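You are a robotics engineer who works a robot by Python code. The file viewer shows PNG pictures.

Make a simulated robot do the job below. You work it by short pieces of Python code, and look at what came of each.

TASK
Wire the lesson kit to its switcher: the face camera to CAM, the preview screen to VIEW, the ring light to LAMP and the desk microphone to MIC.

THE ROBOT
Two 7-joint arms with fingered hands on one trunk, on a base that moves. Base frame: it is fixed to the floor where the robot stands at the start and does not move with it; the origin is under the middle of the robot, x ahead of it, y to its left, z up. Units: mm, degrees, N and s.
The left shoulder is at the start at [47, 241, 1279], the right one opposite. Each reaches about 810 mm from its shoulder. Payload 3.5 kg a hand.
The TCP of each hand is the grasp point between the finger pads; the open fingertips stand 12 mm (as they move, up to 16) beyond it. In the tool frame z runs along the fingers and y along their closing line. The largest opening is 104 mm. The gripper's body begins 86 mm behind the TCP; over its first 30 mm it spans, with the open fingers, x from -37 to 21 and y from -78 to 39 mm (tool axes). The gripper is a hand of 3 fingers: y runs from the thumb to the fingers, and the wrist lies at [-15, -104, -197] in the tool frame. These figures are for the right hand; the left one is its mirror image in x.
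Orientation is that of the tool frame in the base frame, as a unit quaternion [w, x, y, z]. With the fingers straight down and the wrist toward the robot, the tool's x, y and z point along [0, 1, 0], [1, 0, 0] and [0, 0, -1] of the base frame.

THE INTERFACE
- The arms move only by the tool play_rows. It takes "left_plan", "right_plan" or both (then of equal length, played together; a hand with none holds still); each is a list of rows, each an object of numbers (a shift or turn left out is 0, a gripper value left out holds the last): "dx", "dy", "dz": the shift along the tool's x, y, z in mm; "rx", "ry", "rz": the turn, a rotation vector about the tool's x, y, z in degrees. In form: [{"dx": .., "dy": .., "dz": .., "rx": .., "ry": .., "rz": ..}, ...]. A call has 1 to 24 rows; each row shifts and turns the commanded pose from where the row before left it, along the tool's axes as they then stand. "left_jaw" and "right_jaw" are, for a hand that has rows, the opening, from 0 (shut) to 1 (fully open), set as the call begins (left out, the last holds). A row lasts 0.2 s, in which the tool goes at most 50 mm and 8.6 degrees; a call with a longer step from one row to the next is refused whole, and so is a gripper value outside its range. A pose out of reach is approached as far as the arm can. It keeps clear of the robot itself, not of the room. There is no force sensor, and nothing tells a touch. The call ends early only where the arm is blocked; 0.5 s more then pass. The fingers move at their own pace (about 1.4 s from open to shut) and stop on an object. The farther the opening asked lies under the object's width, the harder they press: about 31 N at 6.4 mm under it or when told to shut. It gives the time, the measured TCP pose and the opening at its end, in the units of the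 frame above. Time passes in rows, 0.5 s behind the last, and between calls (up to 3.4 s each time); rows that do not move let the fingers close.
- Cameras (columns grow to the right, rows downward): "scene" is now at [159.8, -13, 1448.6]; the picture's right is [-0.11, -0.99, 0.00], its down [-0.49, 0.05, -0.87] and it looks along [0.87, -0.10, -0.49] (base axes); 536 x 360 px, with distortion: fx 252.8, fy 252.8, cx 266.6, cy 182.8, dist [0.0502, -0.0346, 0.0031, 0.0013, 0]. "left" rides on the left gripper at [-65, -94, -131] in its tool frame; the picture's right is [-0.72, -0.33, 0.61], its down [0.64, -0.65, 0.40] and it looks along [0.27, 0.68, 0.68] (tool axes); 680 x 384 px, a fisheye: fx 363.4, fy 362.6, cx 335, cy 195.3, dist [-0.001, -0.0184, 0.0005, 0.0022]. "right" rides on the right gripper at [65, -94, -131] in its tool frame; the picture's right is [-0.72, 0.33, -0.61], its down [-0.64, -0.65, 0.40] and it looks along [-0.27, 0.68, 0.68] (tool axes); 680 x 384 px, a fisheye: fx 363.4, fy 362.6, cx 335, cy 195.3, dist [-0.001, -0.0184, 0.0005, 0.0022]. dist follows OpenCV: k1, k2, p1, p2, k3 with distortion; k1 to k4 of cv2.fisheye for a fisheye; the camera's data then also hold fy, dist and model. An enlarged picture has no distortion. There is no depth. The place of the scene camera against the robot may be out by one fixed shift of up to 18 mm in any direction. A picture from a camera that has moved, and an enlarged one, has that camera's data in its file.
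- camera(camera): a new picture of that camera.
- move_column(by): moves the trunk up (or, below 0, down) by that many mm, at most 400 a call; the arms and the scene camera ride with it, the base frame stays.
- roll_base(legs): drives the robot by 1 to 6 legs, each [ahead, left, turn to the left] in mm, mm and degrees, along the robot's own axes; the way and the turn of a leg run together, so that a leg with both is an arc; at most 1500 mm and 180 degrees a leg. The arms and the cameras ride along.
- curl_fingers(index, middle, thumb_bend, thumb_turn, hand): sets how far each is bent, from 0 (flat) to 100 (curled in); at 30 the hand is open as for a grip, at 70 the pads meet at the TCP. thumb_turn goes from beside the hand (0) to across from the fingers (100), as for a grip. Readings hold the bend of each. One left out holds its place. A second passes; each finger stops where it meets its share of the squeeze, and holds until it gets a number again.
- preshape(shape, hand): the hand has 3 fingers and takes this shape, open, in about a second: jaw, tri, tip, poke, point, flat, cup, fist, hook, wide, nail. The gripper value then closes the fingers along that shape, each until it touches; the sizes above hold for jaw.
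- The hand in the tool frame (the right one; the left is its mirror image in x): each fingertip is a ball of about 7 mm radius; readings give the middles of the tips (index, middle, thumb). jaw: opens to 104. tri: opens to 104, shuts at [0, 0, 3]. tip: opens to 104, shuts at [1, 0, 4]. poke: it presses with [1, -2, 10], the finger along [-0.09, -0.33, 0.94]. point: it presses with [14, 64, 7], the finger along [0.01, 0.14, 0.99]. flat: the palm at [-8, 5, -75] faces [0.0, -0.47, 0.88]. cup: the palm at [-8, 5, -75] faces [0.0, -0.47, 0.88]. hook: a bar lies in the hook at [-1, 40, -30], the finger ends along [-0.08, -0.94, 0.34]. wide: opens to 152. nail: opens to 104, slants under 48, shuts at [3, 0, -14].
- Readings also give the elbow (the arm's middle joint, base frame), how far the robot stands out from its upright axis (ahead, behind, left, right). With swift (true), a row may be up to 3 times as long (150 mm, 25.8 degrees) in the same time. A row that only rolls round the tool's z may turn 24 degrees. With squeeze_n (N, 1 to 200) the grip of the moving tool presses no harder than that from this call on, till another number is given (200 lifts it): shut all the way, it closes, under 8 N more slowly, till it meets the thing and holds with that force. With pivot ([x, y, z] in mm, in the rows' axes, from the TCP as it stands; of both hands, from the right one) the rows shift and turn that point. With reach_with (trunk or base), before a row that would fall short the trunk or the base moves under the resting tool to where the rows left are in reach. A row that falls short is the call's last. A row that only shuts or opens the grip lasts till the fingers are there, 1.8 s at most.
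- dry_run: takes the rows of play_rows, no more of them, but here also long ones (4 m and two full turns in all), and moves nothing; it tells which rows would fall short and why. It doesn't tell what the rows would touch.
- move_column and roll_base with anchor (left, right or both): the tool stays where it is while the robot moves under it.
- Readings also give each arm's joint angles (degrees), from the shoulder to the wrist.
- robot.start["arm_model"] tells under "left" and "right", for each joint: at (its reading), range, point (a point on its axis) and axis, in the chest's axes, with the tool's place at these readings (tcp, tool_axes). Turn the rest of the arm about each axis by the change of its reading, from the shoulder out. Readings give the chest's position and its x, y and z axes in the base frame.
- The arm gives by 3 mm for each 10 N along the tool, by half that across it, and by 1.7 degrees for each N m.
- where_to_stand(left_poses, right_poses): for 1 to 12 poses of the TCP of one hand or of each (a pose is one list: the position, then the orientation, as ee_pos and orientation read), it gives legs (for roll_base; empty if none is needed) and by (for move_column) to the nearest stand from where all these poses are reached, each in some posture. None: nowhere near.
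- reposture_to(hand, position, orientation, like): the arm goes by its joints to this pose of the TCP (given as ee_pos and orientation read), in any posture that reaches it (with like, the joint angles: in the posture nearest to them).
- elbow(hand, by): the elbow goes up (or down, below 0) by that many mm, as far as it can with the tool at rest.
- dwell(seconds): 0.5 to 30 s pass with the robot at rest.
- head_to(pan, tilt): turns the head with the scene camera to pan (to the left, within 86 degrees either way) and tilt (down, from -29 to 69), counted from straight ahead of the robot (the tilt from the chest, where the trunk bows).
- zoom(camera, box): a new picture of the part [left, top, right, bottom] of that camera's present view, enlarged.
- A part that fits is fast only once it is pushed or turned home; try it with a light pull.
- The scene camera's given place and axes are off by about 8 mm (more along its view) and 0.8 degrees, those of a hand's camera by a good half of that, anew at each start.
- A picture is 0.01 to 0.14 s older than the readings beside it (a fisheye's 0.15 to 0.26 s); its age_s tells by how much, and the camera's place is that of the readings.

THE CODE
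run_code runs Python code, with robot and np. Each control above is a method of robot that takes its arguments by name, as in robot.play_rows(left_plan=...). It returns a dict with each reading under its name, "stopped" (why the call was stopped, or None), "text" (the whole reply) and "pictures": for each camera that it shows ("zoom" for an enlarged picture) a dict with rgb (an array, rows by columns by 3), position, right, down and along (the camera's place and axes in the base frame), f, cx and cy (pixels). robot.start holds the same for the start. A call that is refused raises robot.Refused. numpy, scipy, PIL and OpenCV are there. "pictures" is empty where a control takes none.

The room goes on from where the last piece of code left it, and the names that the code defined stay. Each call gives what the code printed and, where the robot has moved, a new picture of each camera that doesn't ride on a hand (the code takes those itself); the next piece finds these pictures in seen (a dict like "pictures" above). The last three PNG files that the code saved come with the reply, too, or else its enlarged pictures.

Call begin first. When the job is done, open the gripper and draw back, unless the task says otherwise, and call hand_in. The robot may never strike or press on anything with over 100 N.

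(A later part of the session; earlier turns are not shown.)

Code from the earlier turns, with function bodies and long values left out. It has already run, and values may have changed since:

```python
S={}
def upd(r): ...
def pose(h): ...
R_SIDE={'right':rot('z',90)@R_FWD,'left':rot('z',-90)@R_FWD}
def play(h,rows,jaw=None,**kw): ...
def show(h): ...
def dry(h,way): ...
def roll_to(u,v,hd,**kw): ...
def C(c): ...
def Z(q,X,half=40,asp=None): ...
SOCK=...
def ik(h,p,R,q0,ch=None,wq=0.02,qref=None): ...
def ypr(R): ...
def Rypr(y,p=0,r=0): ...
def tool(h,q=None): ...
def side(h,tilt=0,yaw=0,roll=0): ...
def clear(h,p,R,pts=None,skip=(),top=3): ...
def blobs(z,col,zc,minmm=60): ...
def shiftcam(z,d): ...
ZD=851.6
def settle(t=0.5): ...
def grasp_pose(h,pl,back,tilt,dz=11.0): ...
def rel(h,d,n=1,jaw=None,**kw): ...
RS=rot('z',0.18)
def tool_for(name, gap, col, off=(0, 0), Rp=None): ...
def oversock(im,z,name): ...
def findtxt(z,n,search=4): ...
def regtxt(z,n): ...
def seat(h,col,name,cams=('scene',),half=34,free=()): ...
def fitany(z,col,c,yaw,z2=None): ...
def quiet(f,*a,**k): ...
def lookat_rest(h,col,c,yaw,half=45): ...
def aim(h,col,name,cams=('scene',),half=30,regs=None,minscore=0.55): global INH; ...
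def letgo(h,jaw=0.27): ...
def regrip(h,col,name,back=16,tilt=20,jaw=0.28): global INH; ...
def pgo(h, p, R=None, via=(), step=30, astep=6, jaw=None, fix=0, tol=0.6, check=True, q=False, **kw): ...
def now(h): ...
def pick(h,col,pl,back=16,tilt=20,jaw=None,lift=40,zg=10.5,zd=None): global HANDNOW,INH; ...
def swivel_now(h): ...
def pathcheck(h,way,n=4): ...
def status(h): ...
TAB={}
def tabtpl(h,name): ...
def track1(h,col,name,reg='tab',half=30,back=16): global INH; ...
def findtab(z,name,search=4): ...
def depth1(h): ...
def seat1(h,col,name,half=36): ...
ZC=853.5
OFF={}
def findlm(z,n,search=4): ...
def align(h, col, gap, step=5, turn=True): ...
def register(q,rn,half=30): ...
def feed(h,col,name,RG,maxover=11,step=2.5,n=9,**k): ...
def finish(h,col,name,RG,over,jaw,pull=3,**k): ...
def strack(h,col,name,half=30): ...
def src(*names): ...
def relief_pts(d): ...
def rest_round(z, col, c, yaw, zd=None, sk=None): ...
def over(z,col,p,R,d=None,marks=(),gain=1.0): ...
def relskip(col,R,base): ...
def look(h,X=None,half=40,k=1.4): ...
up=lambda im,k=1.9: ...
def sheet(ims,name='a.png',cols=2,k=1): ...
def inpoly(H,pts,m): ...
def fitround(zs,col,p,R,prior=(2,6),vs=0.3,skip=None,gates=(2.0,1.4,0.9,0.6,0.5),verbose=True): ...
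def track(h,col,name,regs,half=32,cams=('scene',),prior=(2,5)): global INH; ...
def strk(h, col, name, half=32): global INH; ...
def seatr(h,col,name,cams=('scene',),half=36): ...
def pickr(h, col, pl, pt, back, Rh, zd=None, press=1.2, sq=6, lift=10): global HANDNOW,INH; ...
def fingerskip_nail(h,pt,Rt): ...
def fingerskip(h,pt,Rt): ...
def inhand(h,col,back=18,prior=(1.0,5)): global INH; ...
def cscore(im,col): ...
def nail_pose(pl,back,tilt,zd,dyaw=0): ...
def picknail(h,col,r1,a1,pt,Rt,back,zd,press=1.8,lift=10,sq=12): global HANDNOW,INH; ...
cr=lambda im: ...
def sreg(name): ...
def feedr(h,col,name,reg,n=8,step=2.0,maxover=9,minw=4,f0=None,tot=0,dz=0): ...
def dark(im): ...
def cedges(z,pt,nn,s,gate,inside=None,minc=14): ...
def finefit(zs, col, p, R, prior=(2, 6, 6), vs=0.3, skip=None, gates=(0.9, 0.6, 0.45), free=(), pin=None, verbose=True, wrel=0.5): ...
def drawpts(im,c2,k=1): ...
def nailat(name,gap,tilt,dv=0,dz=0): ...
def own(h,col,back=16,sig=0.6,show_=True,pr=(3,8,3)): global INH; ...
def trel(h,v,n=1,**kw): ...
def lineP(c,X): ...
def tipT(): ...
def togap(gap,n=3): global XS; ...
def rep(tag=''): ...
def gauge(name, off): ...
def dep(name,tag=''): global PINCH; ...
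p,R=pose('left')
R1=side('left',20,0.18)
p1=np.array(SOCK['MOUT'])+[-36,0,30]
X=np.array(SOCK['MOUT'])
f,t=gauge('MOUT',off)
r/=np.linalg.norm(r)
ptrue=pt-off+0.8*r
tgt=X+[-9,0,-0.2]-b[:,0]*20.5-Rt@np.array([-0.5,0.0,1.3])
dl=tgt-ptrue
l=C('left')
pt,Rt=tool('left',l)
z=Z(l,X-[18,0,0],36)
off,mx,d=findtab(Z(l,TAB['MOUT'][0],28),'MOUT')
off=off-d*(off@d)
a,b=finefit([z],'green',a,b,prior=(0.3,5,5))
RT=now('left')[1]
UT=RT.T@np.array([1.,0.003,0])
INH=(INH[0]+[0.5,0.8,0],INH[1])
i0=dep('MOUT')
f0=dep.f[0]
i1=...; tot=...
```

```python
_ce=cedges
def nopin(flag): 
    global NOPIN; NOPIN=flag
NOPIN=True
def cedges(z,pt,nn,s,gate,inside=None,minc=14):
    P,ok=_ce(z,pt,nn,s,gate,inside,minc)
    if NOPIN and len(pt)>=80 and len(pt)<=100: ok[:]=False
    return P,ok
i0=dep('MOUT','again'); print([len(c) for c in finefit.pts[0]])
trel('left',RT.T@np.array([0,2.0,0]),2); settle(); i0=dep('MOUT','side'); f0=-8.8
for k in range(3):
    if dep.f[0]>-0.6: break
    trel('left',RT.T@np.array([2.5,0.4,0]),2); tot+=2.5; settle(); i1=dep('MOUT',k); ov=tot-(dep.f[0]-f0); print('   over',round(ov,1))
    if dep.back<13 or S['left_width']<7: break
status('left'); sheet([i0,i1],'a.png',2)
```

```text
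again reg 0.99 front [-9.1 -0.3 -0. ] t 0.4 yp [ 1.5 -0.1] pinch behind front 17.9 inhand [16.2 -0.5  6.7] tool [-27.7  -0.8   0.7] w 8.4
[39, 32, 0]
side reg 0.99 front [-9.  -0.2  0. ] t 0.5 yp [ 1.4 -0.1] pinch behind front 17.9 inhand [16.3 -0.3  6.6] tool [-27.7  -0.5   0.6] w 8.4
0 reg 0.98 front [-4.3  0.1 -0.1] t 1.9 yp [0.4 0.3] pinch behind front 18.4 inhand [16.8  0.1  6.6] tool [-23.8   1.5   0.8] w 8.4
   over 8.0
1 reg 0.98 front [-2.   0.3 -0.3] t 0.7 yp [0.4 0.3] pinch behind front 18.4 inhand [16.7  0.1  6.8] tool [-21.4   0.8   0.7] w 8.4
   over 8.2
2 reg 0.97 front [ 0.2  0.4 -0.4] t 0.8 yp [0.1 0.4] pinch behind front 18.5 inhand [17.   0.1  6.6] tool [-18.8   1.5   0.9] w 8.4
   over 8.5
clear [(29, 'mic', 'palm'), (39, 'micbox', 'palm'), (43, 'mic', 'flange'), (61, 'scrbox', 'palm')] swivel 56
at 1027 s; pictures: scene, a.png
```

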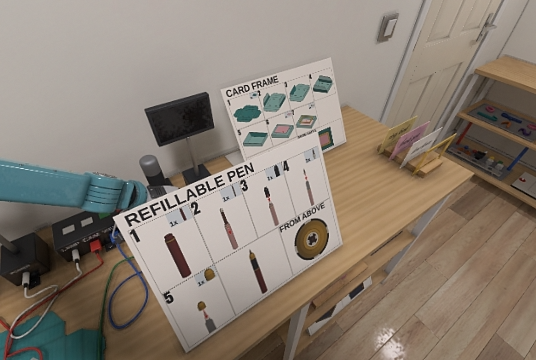

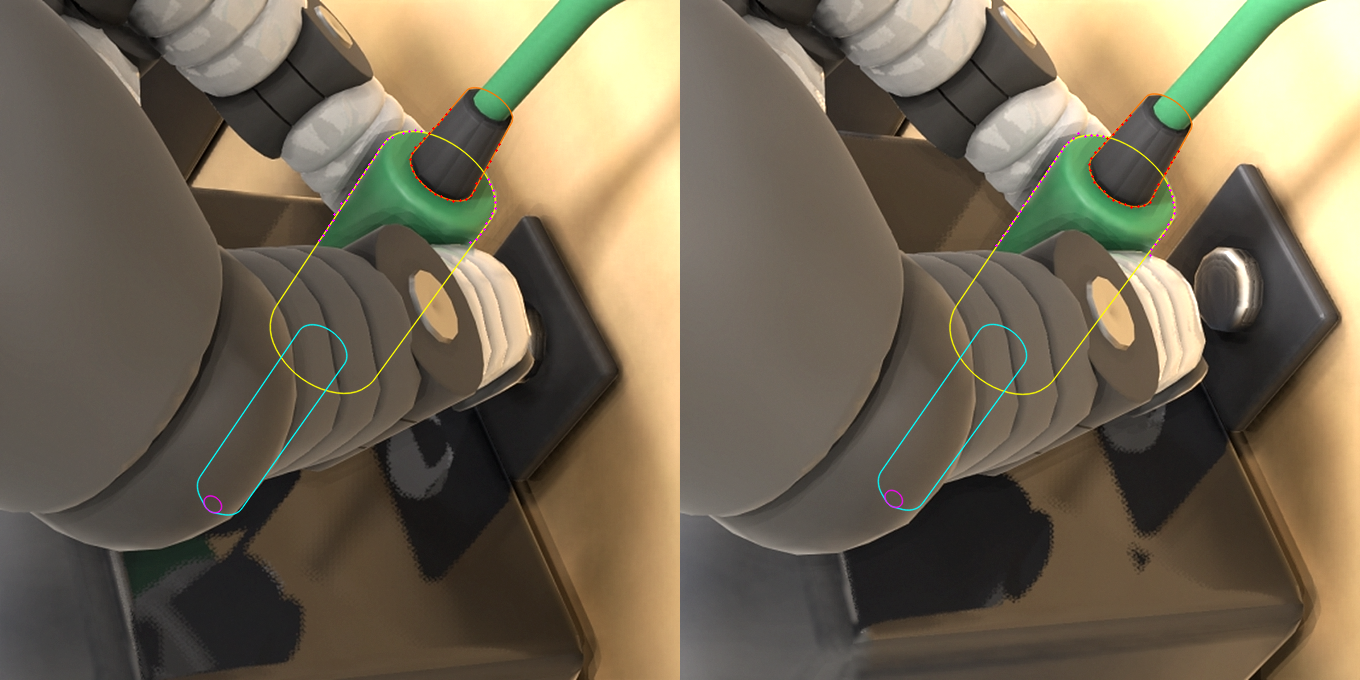

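```python
for d in([3,0.3,0],[-10.5,-3,0],[-3,-0.4,0]): trel('left',RT.T@np.array(d,float),4); settle(); i1=dep('MOUT',d[0])
trel('left',RT.T@np.array([11,2.8,0]),5); settle(); i1=dep('MOUT','press'); trel('left',RT.T@np.array([-8,-2.4,0]),4); play('left',[dict(dx=0)],jaw=0.21); settle(); print('w',S['left_width'])
p,R=pose('left'); way=[(p+[-6,0,28],R),(p+[-14,0,45],R)]; pathcheck('left',way,1); pgo('left',*way[-1],via=way[:1],step=7); status('left')
def seatg(name):
    X=np.array(SOCK[name]); l=C('left'); pt,Rt=tool('left',l); z=Z(l,X+[-10,0,6],36); off,mx,d=findtxt(z,name); off=off-d*(off@d); print('label',off,mx)
    if name in TAB: o2,m2,d=findtab(Z(l,TAB[name][0],28),name); o2=o2-d*(o2@d); print('tab',o2,m2); off=o2 if mx<0.7 else off
    a,b=fitround([z],'green',X+off,RS,prior=(0.7,4),skip=fingerskip('left',pt,Rt),gates=(3,2,1.2)); a,b=finefit([z],'green',a,b,prior=(0.5,5,5)); own.l=l; own.pose=(a,b); print(gauge(name,off))
    return [over(z,'green',a,b,gain=1.2),np.clip(z['rgb']*1.5,0,255).astype(np.uint8)]
sheet(seatg('MOUT'),'a.png',2)
```

```text
3 reg 0.97 front [ 1.1  0.4 -0.3] t 1.3 yp [0.1 0.1] pinch behind front 18.3 inhand [16.7  0.2  6.5] tool [-19.    1.9   0.2] w 8.4
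-10.5 reg 0.98 front [ 1.3  0.3 -0.3] t 2.2 yp [0.1 0.1] pinch behind front 19.8 inhand [18.4  0.2  6.4] tool [-19.4   2.2   0.4] w 8.4
-3 reg 0.98 front [ 1.5  0.3 -0.3] t 2.1 yp [ 0.1 -0. ] pinch behind front 20.5 inhand [18.9  0.1  7. ] tool [-19.6   1.9   1.1] w 7.9
press reg 0.98 front [ 0.9  0.3 -0.3] t 0.2 yp [-0.3  0.1] pinch behind front 19.1 inhand [17.4  0.7  7.2] tool [-18.9   1.5   0.6] w 7.9
w 22.4
[1244. -121.  910.] [(36, 'mic', 'palm'), (50, 'mic', 'flange')] L 400 [64, 67, 67, 64, 57, 41, 7]
[1236. -121.  927.] [(44, 'mic', 'palm'), (52, 'poster', 'cam')] L 385 [60, 63, 63, 59, 51, 34, 3]
left at [1235.92 -121.28  926.3 ] err [-0.07 -0.11  0.4 ] [-0.06 -0.01 -0.01] w 22.4 elbow [1150.  202. 1291.] q [  86.   85. -122.  109.   26.  -21.   33.]
clear [(43, 'mic', 'palm'), (52, 'poster', 'cam'), (56, 'poster', 'wrist'), (59, 'mic', 'flange')] swivel 64
label [-1.    0.94 -1.86] 0.44205591082572937
tab [-0.61 -0.12 -0.39] 0.9458657503128052
green p [1267.52 -121.21  880.61] ypr [ 0.27 -0.39] n [77, 33] rms [0.22, 0.22] shift []
green p [1267.25 -121.28  880.67] yp [-0.58  0.52] n [83, 33, 0] rms [0.08, 0.04, None] shift [] {}
(array([ 0.5 ,  1.35, -0.91]), np.float64(1.810048209464002))
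at 1038 s; pictures: scene, a.png
```

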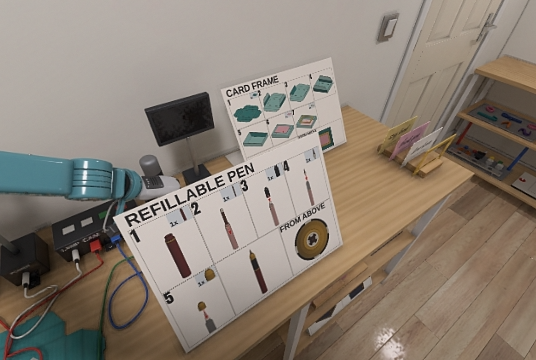

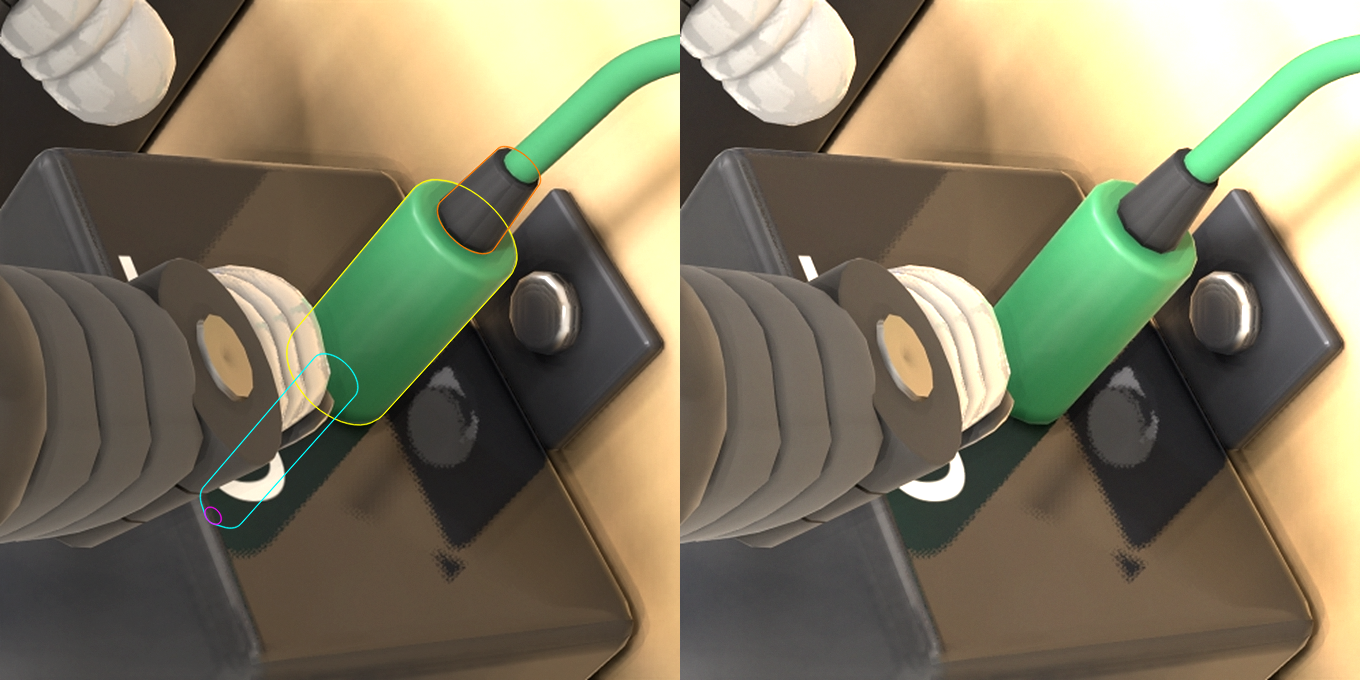

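```python
R=side('left',17,0); way=[(np.array([1222,-70,935.]),R),(np.array([1200,10,935.]),R)]; pathcheck('left',way,2)
pgo('left',*way[-1],via=way[:-1],step=15); status('left')
roll_to(560,60,-30,anchor='left'); status('left'); upd(robot.elbow(hand='left',by=-120)); show('left'); upd(robot.head_to(pan=30,tilt=50))
q=C('scene'); z=Z(q,[1080,90,860],150); sheet([up(z['rgb'],2.4)],'a.png',1)
```

```text
[1229.  -96.  931.] [(48, 'mic', 'palm'), (52, 'poster', 'cam')] L 374 [67, 72, 72, 68, 61, 47, 18]
[1222.  -70.  935.] [(54, 'mic', 'palm'), (62, 'poster', 'cam')] L 365 [78, 84, 85, 82, 74, 62, 33]
[1211.  -30.  935.] [(78, 'mic', 'palm'), (86, 'poster', 'wrist')] L 351 [95, 98, 103, 104, 96, 85, 59]
[1200.   10.  935.] [(99, 'ring', 'wrist'), (105, 'poster', 'flange')] L 342 [102, 103, 107, 115, 122, 113, 83]
left at [1199.62    8.88  936.17] err [ 0.38  1.12 -1.17] [-0.02  0.13  0.02] w 22.4 elbow [1085.  305. 1321.] q [  77.  109. -119.  120.   38.  -10.   10.]
clear [(99, 'ring', 'wrist'), (104, 'poster', 'flange'), (105, 'poster', 'palm'), (107, 'ring', 'fore')] swivel 56
base [557.67  58.52] hd -29.9 chest [ 577.38   48.1  1313.  ] bow 3.3 out [613.0, 261.0, 510.0, 479.0] travel [-407.0, 347.0]
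clear [(99, 'ring', 'wrist'), (104, 'poster', 'flange'), (105, 'poster', 'palm'), (110, 'ring', 'flange')] swivel 94
left tcp [1198.58    8.34  936.2 ] y [-0. -1.  0.] z [ 0.29 -0.01 -0.96] w 22.4 elbow [ 922.67  263.44 1090.6 ] wrist [1156.13  113.41 1128.57] q [35.8, 24.2, -13.1, 74.2, 51.0, -69.2, -62.4]
at 1051 s; pictures: scene, a.png
```

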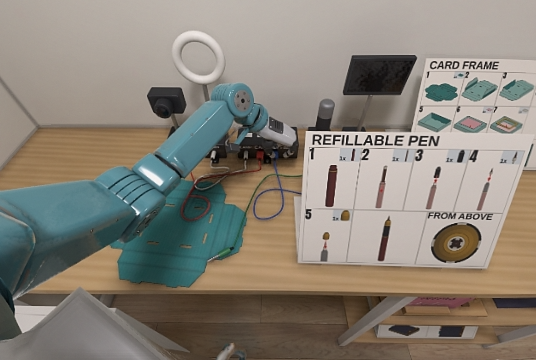

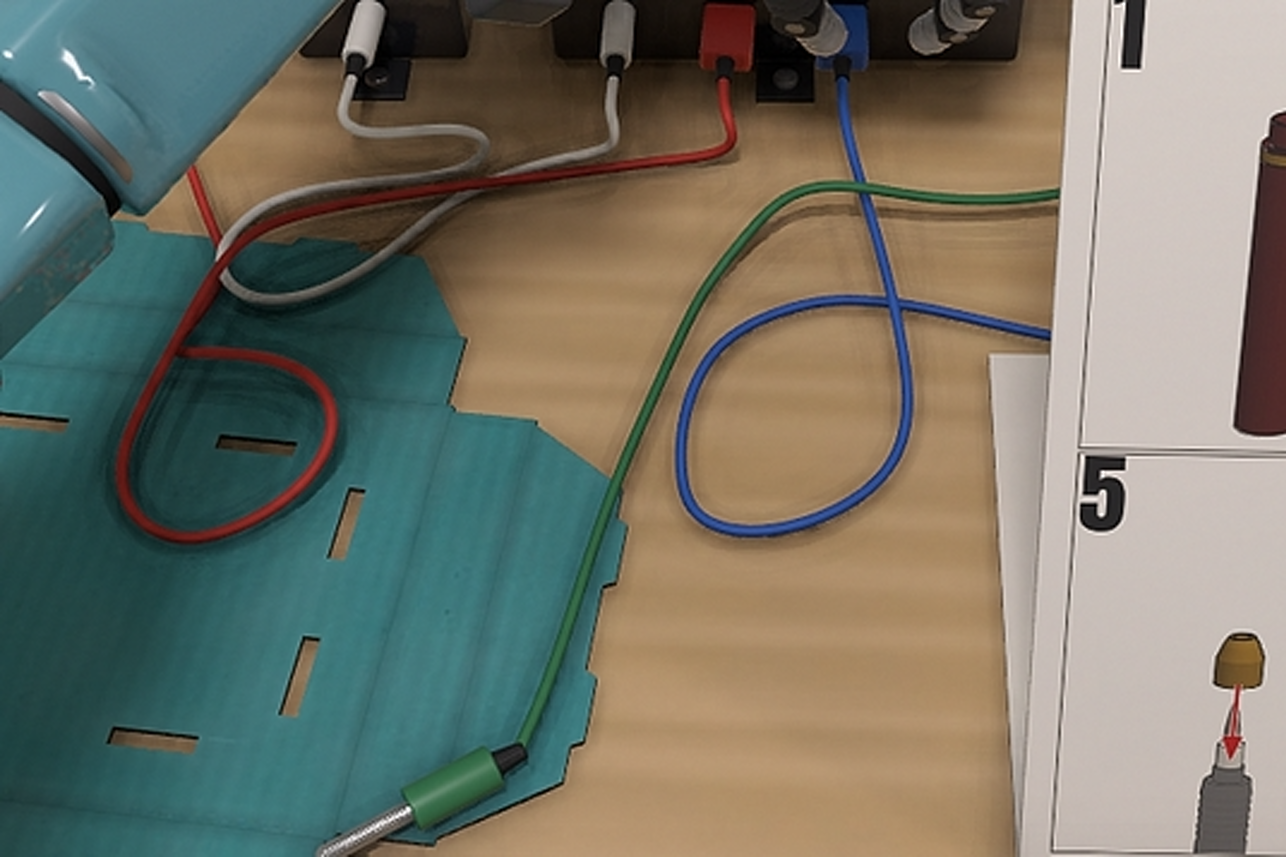

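```python
sreg('T:POWER'); print(OFF['scene']); z=shiftcam(Z(C('scene'),[965,150,860],45),-OFF['scene']); bl=blobs(z,'green',860); print(bl)
GB=rest_round(z,'green',bl[0][0],125,zd=ZC); NOPIN=False; GB=finefit([z],'green',*GB,prior=(0.5,3,3))
for tilt in(0,8,14):
    g,Rh,c=nail_pose(GB,18,tilt,ZC); q_,e,pts=ik('left',g,Rh,[0,30,20,110,10,-80,40]); print(tilt,g,q_.round(),pts[3].round(),clear('left',g,Rh,pts,skip=('thumb','fing'),top=4))
sheet([up(over(z,'green',*GB))],'a.png',1)
```

```text
[0.03 0.56 0.22]
[(array([948.96, 138.76, 860.  ]), np.float64(121.56926410890419))]
green rest [941.19 151.63 860.41] 121.5
green p [941.25 151.61 860.31] yp [120.2   2.5] n [97, 20, 77] rms [0.06, 0.05, 0.09] shift [] {}
0 [949.49 138.24 846.5 ] [-17.   3. -14. 121. -38. -89.  71.] [ 651.  293. 1019.] [(54, 'desk', 'palm'), (81, 'poster', 'cam'), (96, 'desk', 'flange'), (122, 'desk', 'cam')]
8 [948.52 139.91 846.96] [-11.   4. -17. 117. -39. -99.  68.] [ 677.  282. 1014.] [(55, 'desk', 'palm'), (63, 'poster', 'cam'), (97, 'desk', 'flange'), (111, 'desk', 'cam')]
14 [947.82 141.11 847.47] [  -8.    4.  -19.  114.  -40. -104.   66.] [ 695.  273. 1011.] [(49, 'poster', 'cam'), (55, 'desk', 'palm'), (96, 'desk', 'flange'), (100, 'foot', 'cam')]
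at 1051 s; pictures: a.png
```

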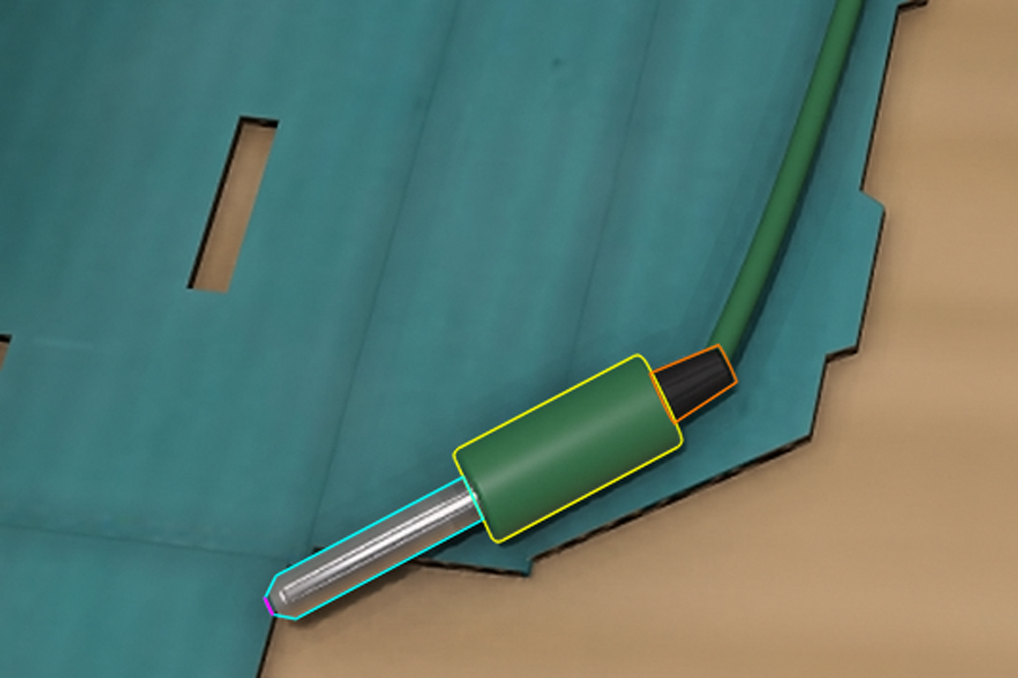

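```python
pgo('left',[1150,110,950],side('left',12,25),step=20,astep=5,q=True)
roll_to(510,40,-30,anchor='left'); upd(robot.preshape(shape='nail',hand='left')); play('left',[dict(dx=0)],jaw=0.22)
g,Rh,c=nail_pose(GB,18,12,ZC); way=[(np.array([1050,190,930.]),side('left',8,80)),(g+[0,20,45],Rh),(g+[0,0,18],Rh)]; pathcheck('left',way,2); print(dry('left',way+[(g,Rh)]))
```

```text
base [508.26  39.85] hd -29.9 chest [ 530.63   30.73 1312.5 ] bow 3.3 out [562.0, 261.0, 477.0, 478.0] travel [-407.0, 347.0]
[1100.  151.  939.] [(146, 'poster', 'palm'), (148, 'desk', 'palm')] L 382 [195, 206, 214, 218, 215, 159, 147]
[1050.  190.  930.] [(139, 'desk', 'palm'), (150, 'poster', 'cam')] L 335 [210, 221, 230, 234, 215, 175, 170]
[999. 175. 911.] [(111, 'poster', 'cam'), (119, 'desk', 'palm')] L 322 [178, 185, 193, 198, 200, 176, 179]
[948. 161. 892.] [(83, 'poster', 'cam'), (100, 'desk', 'palm')] L 334 [156, 158, 162, 166, 170, 165, 172]
[948. 151. 879.] [(72, 'poster', 'cam'), (87, 'desk', 'palm')] L 348 [145, 146, 150, 155, 159, 161, 161]
[948. 141. 865.] [(62, 'poster', 'cam'), (73, 'desk', 'palm')] L 362 [135, 135, 138, 143, 147, 150, 151]
every row is in reach
left fingertips at the last pose, as now bent (base frame): [[974.0, -101.0, 861.0], [950.0, -102.0, 895.0], [937.0, -110.0, 862.0]]
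at 1058 s; pictures: scene
```

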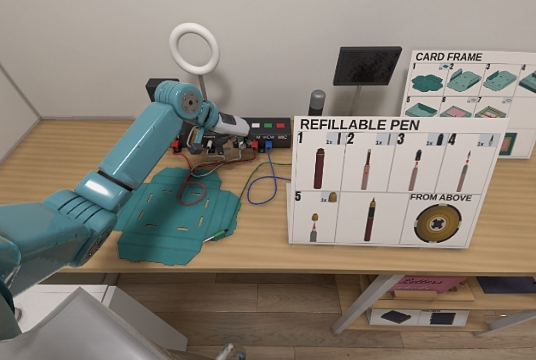

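```python
pgo('left',*way[-1],via=way[:-1],step=18,astep=5); status('left')
l=C('left'); pt,Rt=tool('left',l); a1=Z(l,c,38); r1=fitround([a1],'green',GB[0],Rypr(120.8),prior=(1.0,3),skip=fingerskip('left',pt,Rt),gates=(3,2,1.4)); r1=finefit([a1],'green',*r1,prior=(1,3,3))
picknail('left','green',r1,a1,pt,Rt,18,ZC,press=1.0,sq=14)
```

```text
left at [948.92 140.43 864.39] err [-0.87  0.28  0.9 ] [ 0.2   0.06 -0.  ] w 23.1 elbow [ 669.  252. 1012.] q [  -4.    5.  -11.  115.  -36. -102.   59.]
clear [(62, 'poster', 'cam'), (73, 'desk', 'palm'), (114, 'desk', 'flange'), (115, 'poster', 'flange')] swivel 175
green p [941.63 151.   861.66] ypr [121.83  -0.34] n [71, 34] rms [0.07, 0.07] shift []
green p [941.56 151.44 861.25] yp [122.19  -0.19] n [70, 33, 27] rms [0.07, 0.06, 0.26] shift [] {}
move [ -0.43   1.18 -16.91]
tips over surface 8.102969063518799 8.61767816055135
8.8 [[-3.0, 10.7, -14.5], [9.0, -2.6, -56.4], [-2.2, -14.2, -14.3]]
in hand [ 14.36  -0.79 -10.23] pinch [ -3.25  -1.15 -13.91] axis [0.98 0.02 0.2 ] w 9.0 [[-3.2, 11.7, -13.9], [-2.0, -13.6, -15.3]]
at 1073 s; pictures: scene, a.png
```

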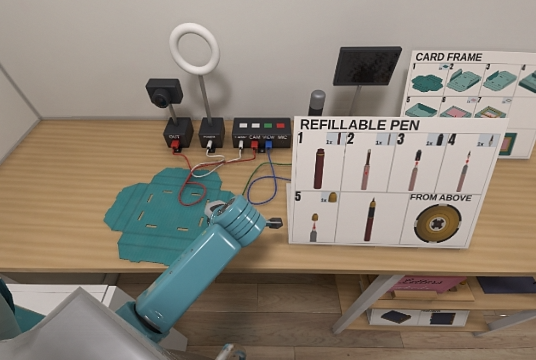

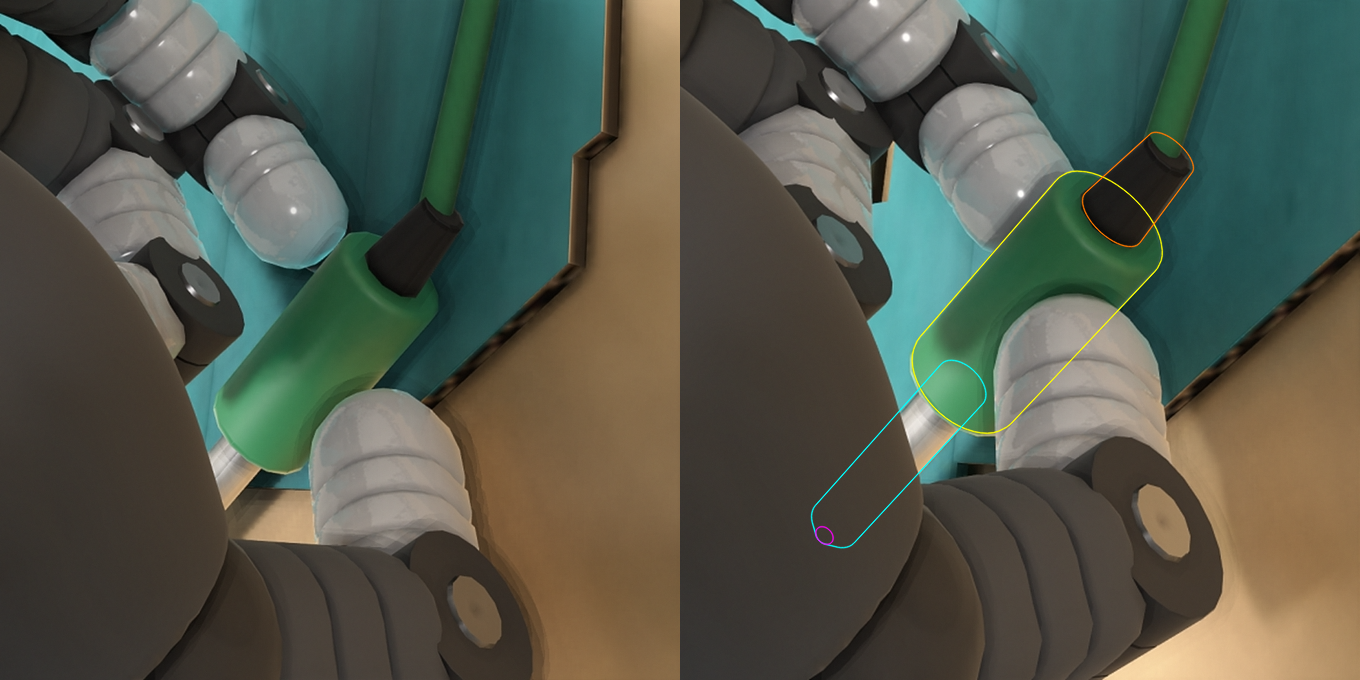

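```python
way=[(np.array([955,160,880.]),side('left',10,112)),(np.array([1000,195,890.]),side('left',10,65)),(np.array([1070,175,895.]),side('left',12,20)),(np.array([1130,120,895.]),side('left',12,0))]; pathcheck('left',way,2)
pgo('left',*way[-1],via=way[:-1],step=12,astep=4); status('left'); roll_to(615,70,-30,anchor='left'); status('left'); upd(robot.head_to(pan=22,tilt=48))
PINCH=np.array([-3.0,-1.4,-12.5]); i0=own('left','green',back=18)
q=C('scene'); z=Z(q,[1130,70,870],130); sheet([up(z['rgb']),i0],'a.png',2)
```

```text
[952. 151. 869.] [(76, 'poster', 'cam'), (77, 'desk', 'palm')] L 349 [147, 149, 154, 159, 164, 162, 161]
[955. 160. 880.] [(88, 'desk', 'palm'), (94, 'poster', 'cam')] L 332 [163, 166, 172, 178, 182, 170, 171]
[978. 178. 885.] [(93, 'desk', 'palm'), (135, 'desk', 'flange')] L 316 [198, 207, 206, 197, 187, 177, 175]
[1000.  195.  890.] [(98, 'desk', 'palm'), (140, 'desk', 'flange')] L 322 [221, 218, 211, 201, 192, 178, 172]
[1035.  185.  892.] [(101, 'desk', 'palm'), (142, 'desk', 'flange')] L 358 [223, 221, 213, 203, 194, 169, 158]
[1070.  175.  895.] [(103, 'desk', 'palm'), (144, 'desk', 'flange')] L 409 [224, 223, 216, 206, 196, 164, 148]
[1100.  148.  895.] [(103, 'desk', 'palm'), (143, 'poster', 'palm')] L 447 [188, 187, 188, 190, 194, 159, 142]
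[1130.  120.  895.] [(103, 'desk', 'palm'), (131, 'lens', 'wrist')] L 489 [155, 152, 151, 151, 154, 157, 151]
left at [1129.78  119.76  896.33] err [ 0.22  0.24 -1.33] [-0.33  0.   -0.17] w 8.6 elbow [ 872.  370. 1138.] q [ 28.  51. -29.  77.  83. -55. -67.]
clear [(105, 'desk', 'palm'), (132, 'lens', 'wrist'), (133, 'poster', 'palm'), (135, 'switcher', 'palm')] swivel 114
base [617.35  71.37] hd -29.8 chest [ 635.65   60.79 1313.8 ] bow 3.3 out [448.0, 261.0, 563.0, 479.0] travel [-407.0, 347.0]
clear [(104, 'desk', 'palm'), (132, 'poster', 'palm'), (133, 'lens', 'wrist'), (136, 'switcher', 'palm')] swivel 106
in hand [14.78 -1.04 -9.57] pinch [ -2.89  -1.15 -12.99] tilt 10.9 yaw 0.3 tip [44.24 -0.86 -3.87] world yp [-0.5 -1.1] n [66, 32, 12] w 8.6
at 1085 s; pictures: scene, a.png
```

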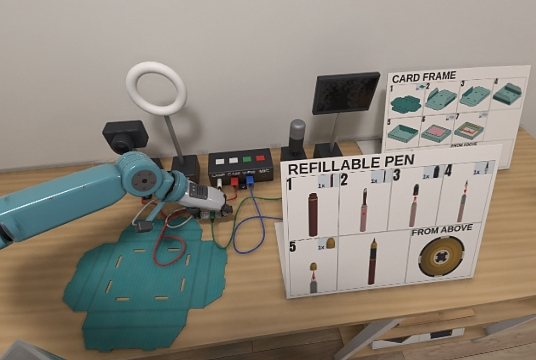

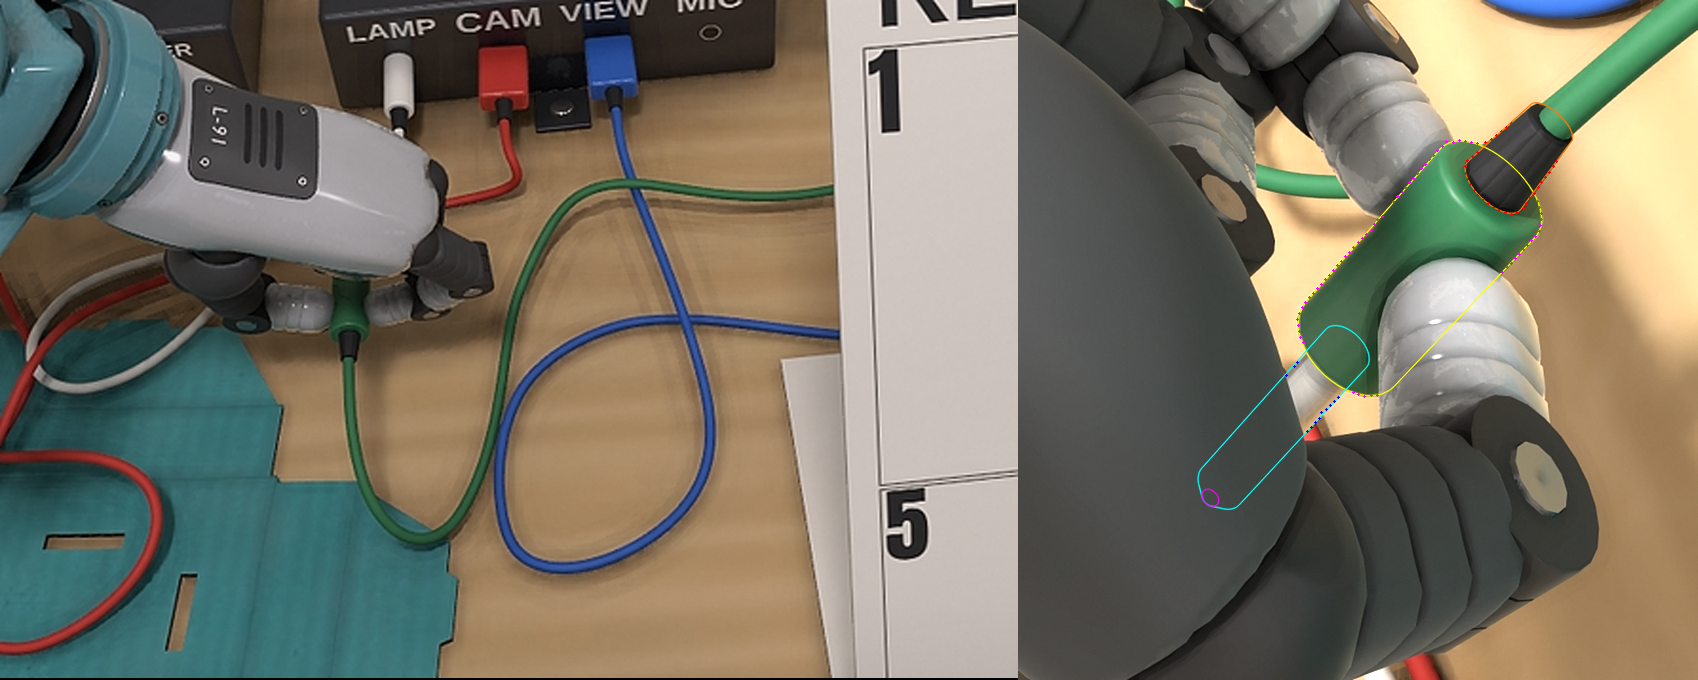

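```python
R=side('left',11,0); p=np.array([1135,108,ZD+7.3])-R@(INH[0]-18*INH[1][:,0]); pgo('left',p,R,via=[(p+[0,0,10],R)],step=8,q=True); play('left',[dict(dx=0)],jaw=0.24); settle()
rel('left',[0,0,45],n=5); upd(robot.preshape(shape='tip',hand='left')); play('left',[dict(dx=0)],jaw=0.23); settle()
G=(np.array([1153,108,ZD+6.9]),Rypr(0)); g,Rh=grasp_pose('left',G,15,14,10.5); pgo('left',g+[0,0,22],Rh,step=10,q=True)
l=C('left'); pt,Rt=tool('left',l); a1=Z(l,g,40); r0=rest_round(a1,'green',[1139,108],0); r1=finefit([a1],'green',*fitround([a1],'green',*r0,prior=(1.0,3),skip=fingerskip('left',pt,Rt),gates=(3,2,1.4)),prior=(1,3,3))
r1=(r1[0]+(r1[0]-a1['position'])*((ZD+6.9-r1[0][2])/(r1[0][2]-a1['position'][2])),r1[1])
sheet([over(a1,'green',*r1)],'a.png',1)
```

```text
green rest [1148.84  126.29  858.51] 0.2
green p [1149.66  125.91  857.48] ypr [ 0.59 -0.38] n [80, 33] rms [0.07, 0.12] shift []
green p [1149.61  125.96  857.61] yp [0.23 0.14] n [83, 33, 58] rms [0.05, 0.06, 0.06] shift [] {}
at 1096 s; pictures: scene, a.png
```

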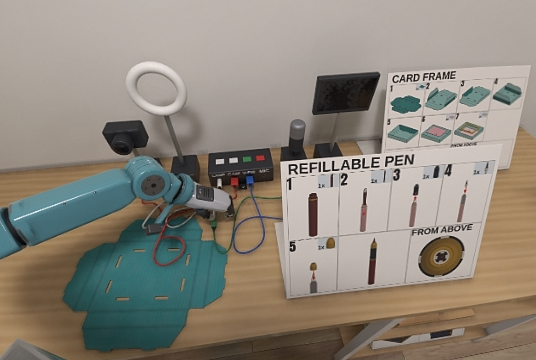

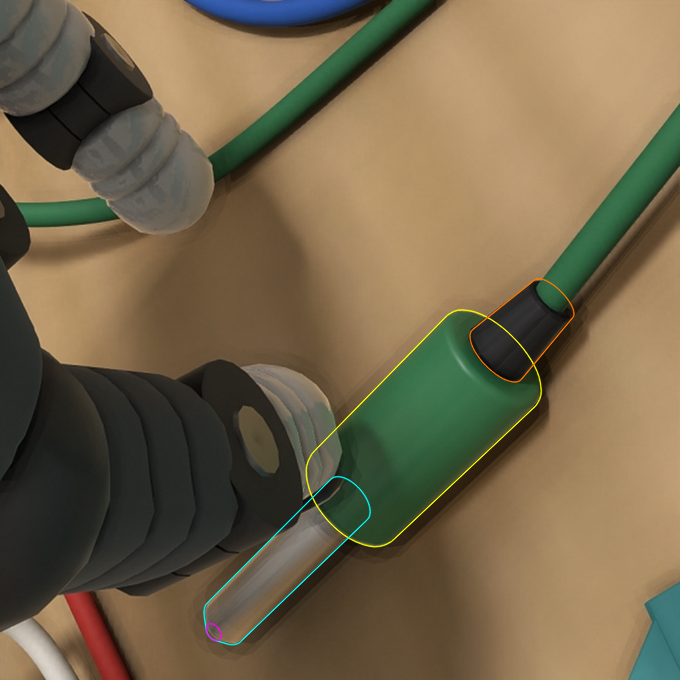

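```python
g,Rh=grasp_pose('left',r1,14,14,10.5); pgo('left',g+[0,0,20],Rh,step=8,q=True)
l=C('left'); pt,Rt=tool('left',l); a1=Z(l,g,40); NOPIN=True; r1=finefit([a1],'green',*fitround([a1],'green',*r1,prior=(1.0,3),skip=fingerskip('left',pt,Rt),gates=(3,2,1.4)),prior=(1,3,3))
r1=(r1[0]+(r1[0]-a1['position'])*((ZD+6.9-r1[0][2])/(r1[0][2]-a1['position'][2])),r1[1])
pickr('left','green',r1,pt,14,Rh,press=1.6,sq=6)
```

```text
green p [1149.27  126.49  857.83] ypr [ 0.79 -0.61] n [80, 33] rms [0.15, 0.15] shift []
green p [1149.16  126.54  857.74] yp [0.34 0.44] n [78, 32, 0] rms [0.1, 0.05, None] shift [] {}
down [ 0.43 -0.82 -0.47] [[-0.8, 18.8, 4.0], [9.2, -3.6, -47.7], [0.0, -19.8, 4.0]]
w 5.8 [[-1.1, 10.8, 4.8], [9.6, -4.7, -57.4], [-0.2, -13.0, 2.7]]
w 9.2 [[-0.8, 11.9, 3.9], [8.9, -4.4, -54.3], [0.2, -12.5, 2.5]]
green p [1149.47  127.2   863.32] ypr [ 1.19 -0.09] n [52, 32] rms [0.07, 0.15] shift []
in hand [13.06 -0.19  8.76] pinch [-0.52  0.09  5.39]
at 1104 s; pictures: scene, a.png
```

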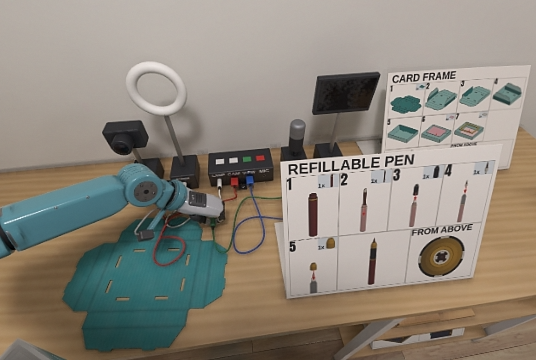

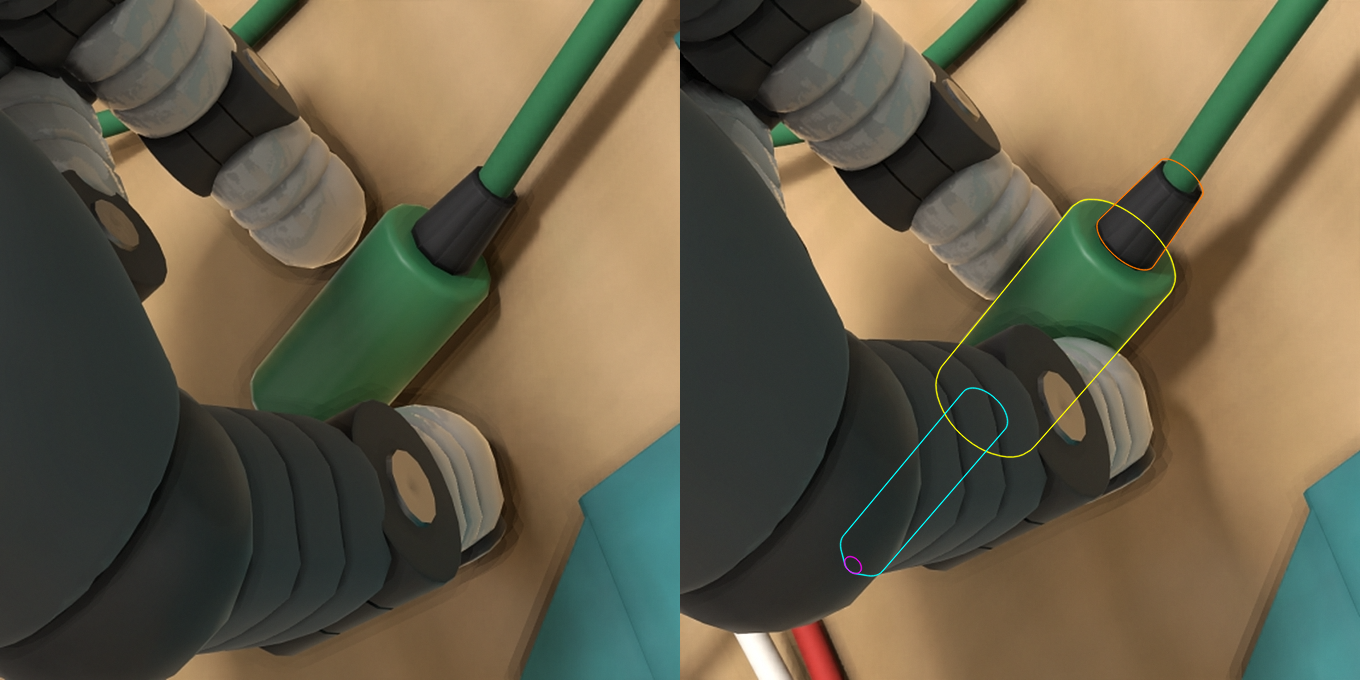

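```python
play('left',[dict(dx=0)]*3,jaw=0.0,squeeze_n=9); p,R=tool_for('MIC',15,'green'); print(p,ypr(R@R_SIDE['left'].T))
way=[(np.array([1140,120,900.]),R),(np.array([1170,40,908.]),R),(np.array([1195,-22,902.]),R),(p,R)]; pathcheck('left',way,1)
pgo('left',p,R,via=way[:-1],step=10,astep=3); status('left')
def trackg(name,regs,half=38,prior=(2,5)):
    global INH
    h='left'; col='green'; l=C(h); pt,Rt=tool(h,l); zs=[]; ms=[]
    for c in(h,'scene'):
        q=l if c==h else C(c)
        for rn in regs.get(c,[]):
            off,mx,ok=register(q,rn); ms.append((rn,round(mx,2),off.round(1).tolist()))
            if ok: OFF[c]=off; break
        if c==h: p0=pt+Rt@INH[0]-OFF[h]; R0=Rt@INH[1]; X=p0+R0[:,0]*2
        zs.append(shiftcam(Z(q,X,half),-OFF[c]))
    a,b=fitround(zs,col,p0,R0,prior=prior,vs=0.3,skip=fingerskip(h,pt-OFF[h],Rt),verbose=False,gates=(3,2,1.2))
    a,b=finefit(zs,col,a,b,vs=0.3,verbose=False); vs=finefit.views
    INH=(Rt.T@(a+OFF[h]-pt),Rt.T@b); track.front=a-SOCK[name]; track.tip=a+b[:,0]*30-SOCK[name]; track.R=b
    print(ms,'front',track.front.round(1),'tip',track.tip.round(1),'yp',ypr(b)[:2].round(1),'inhand',INH[0].round(1),'n',[[len(c) for c in c2] for c2 in finefit.pts],'w',S[h+'_width'])
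    ims=[drawpts(oversock(over(z,col,a,b,gain=1.3),z,name),c2) for z,c2 in zip(vs,finefit.pts)]
    return [im if im.shape[0]>600 else up(im) for im in ims]
def cedges(z,pt,nn,s,gate,inside=None,minc=14):
    P,ok=_ce(z,pt,nn,s,gate,inside,minc)
    if NOPIN and 80<=len(pt)<=100 and z['rgb'].shape[0]>600: ok[:]=False
    return P,ok
RG={'left':['MIC','T:MIC'],'scene':['T:CAM','T:LAMP','T:POWER']}; sheet(trackg('MIC',RG),'a.png',2)
```

```text
[1208.39  -24.38  885.85] [ -0.96 -13.94   0.  ]
[1140.  120.  900.] [(108, 'desk', 'palm'), (127, 'lens', 'wrist')] L 401 [144, 139, 137, 138, 142, 135, 113]
[1170.   40.  908.] [(107, 'poster', 'palm'), (109, 'switcher', 'palm')] L 437 [125, 123, 124, 129, 134, 140, 125]
[1195.  -22.  902.] [(86, 'switcher', 'palm'), (90, 'poster', 'wrist')] L 480 [90, 99, 105, 107, 105, 99, 90]
[1208.  -24.  886.] [(65, 'switcher', 'palm'), (77, 'micbox', 'palm')] L 499 [94, 99, 97, 98, 103, 104, 96]
left at [1208.17  -24.01  887.38] err [ 0.22 -0.37 -1.52] [ 0.2  -0.05 -0.44] w 8.5 elbow [ 994.  292. 1106.] q [ 39.  31. -39.  75.  59. -53. -48.]
clear [(66, 'switcher', 'palm'), (78, 'micbox', 'palm'), (79, 'mic', 'palm'), (92, 'ring', 'wrist')] swivel 129
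[('MIC', 0.64, [-0.9, -0.2, -1.0]), ('T:CAM', 0.45, [-0.1, 0.7, -0.1]), ('T:LAMP', 0.67, [-0.1, 0.7, -0.0])] front [-45.1   0.8   0.9] tip [-15.1   1.   -0.1] yp [0.4 2. ] inhand [12.8 -0.5 10. ] n [[55, 32, 0], [60, 33, 7]] w 8.5
at 1110 s; pictures: scene, a.png
```

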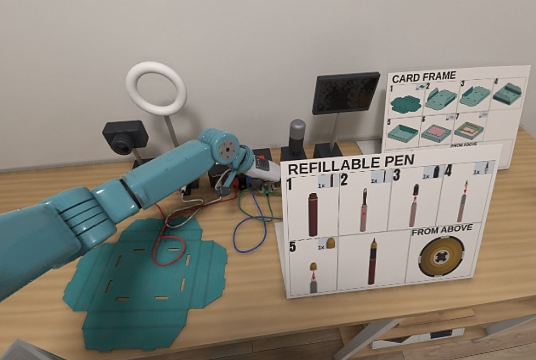

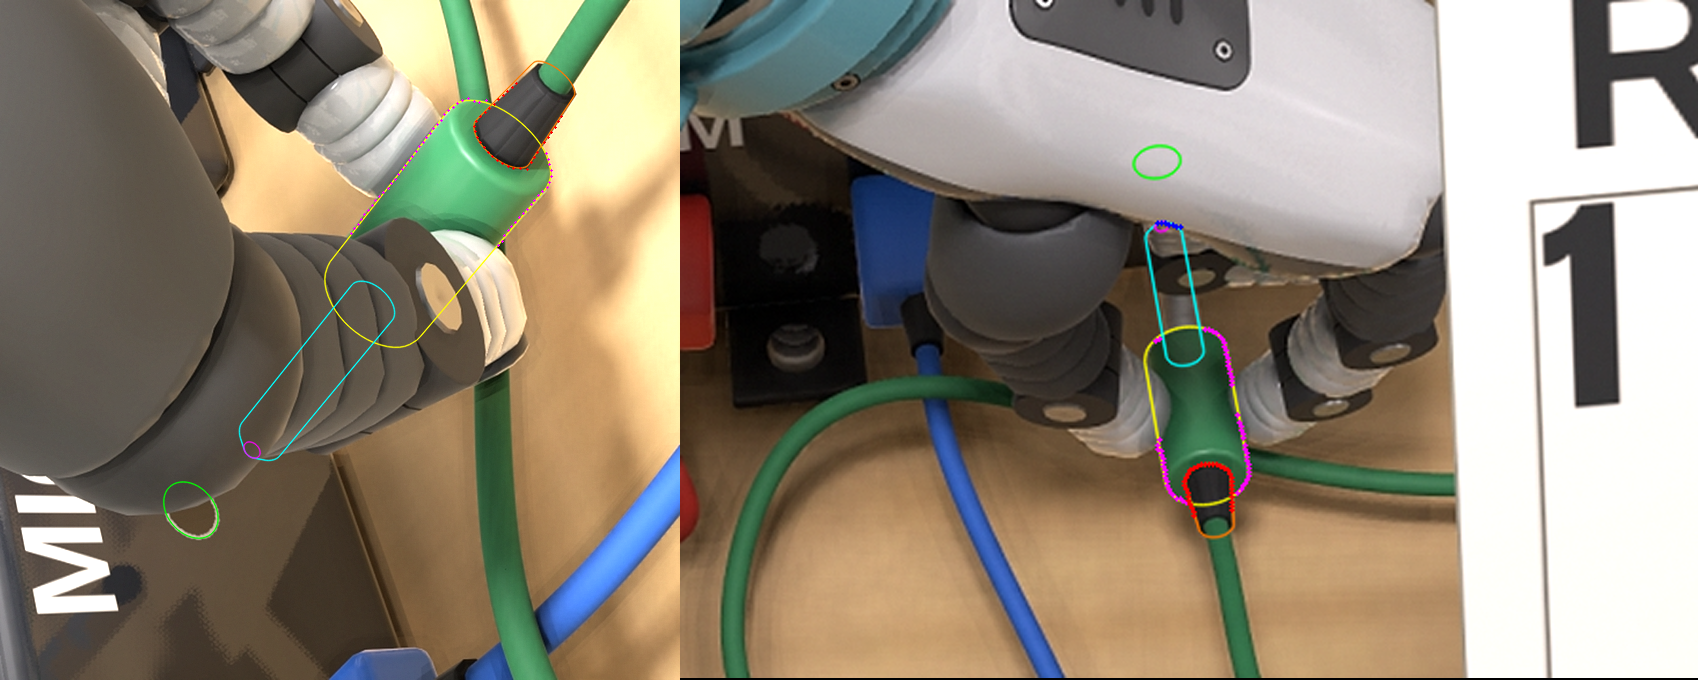

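```python
def cedges(z,pt,nn,s,gate,inside=None,minc=14):
    P,ok=_ce(z,pt,nn,s,gate,inside,minc)
    if NOPIN and 80<=len(pt)<=100: ok[:]=False
    return P,ok
t0=trackg('MIC',RG); align('left','green',17); t1=trackg('MIC',RG); sheet(t1,'a.png',2)
```

```text
[('MIC', 0.64, [-0.9, -0.2, -1.0]), ('T:CAM', 0.45, [-0.1, 0.7, -0.1]), ('T:LAMP', 0.67, [-0.1, 0.7, -0.0])] front [-45.1   0.9   1.2] tip [-15.1   1.3   0.6] yp [0.7 1.1] inhand [12.9 -0.7  9.7] n [[55, 30, 0], [57, 33, 0]] w 8.5
[('MIC', 0.76, [-0.4, 0.0, -0.6]), ('T:CAM', 0.23, [-0.1, 0.7, -0.1]), ('T:LAMP', 0.75, [-0.1, 0.7, 0.0])] front [-46.5  -0.5  -0.9] tip [-16.5  -0.5  -1.2] yp [-0.1  0.6] inhand [12.7 -0.6 10. ] n [[55, 29, 0], [60, 33, 0]] w 8.5
at 1111 s; pictures: scene, a.png
```

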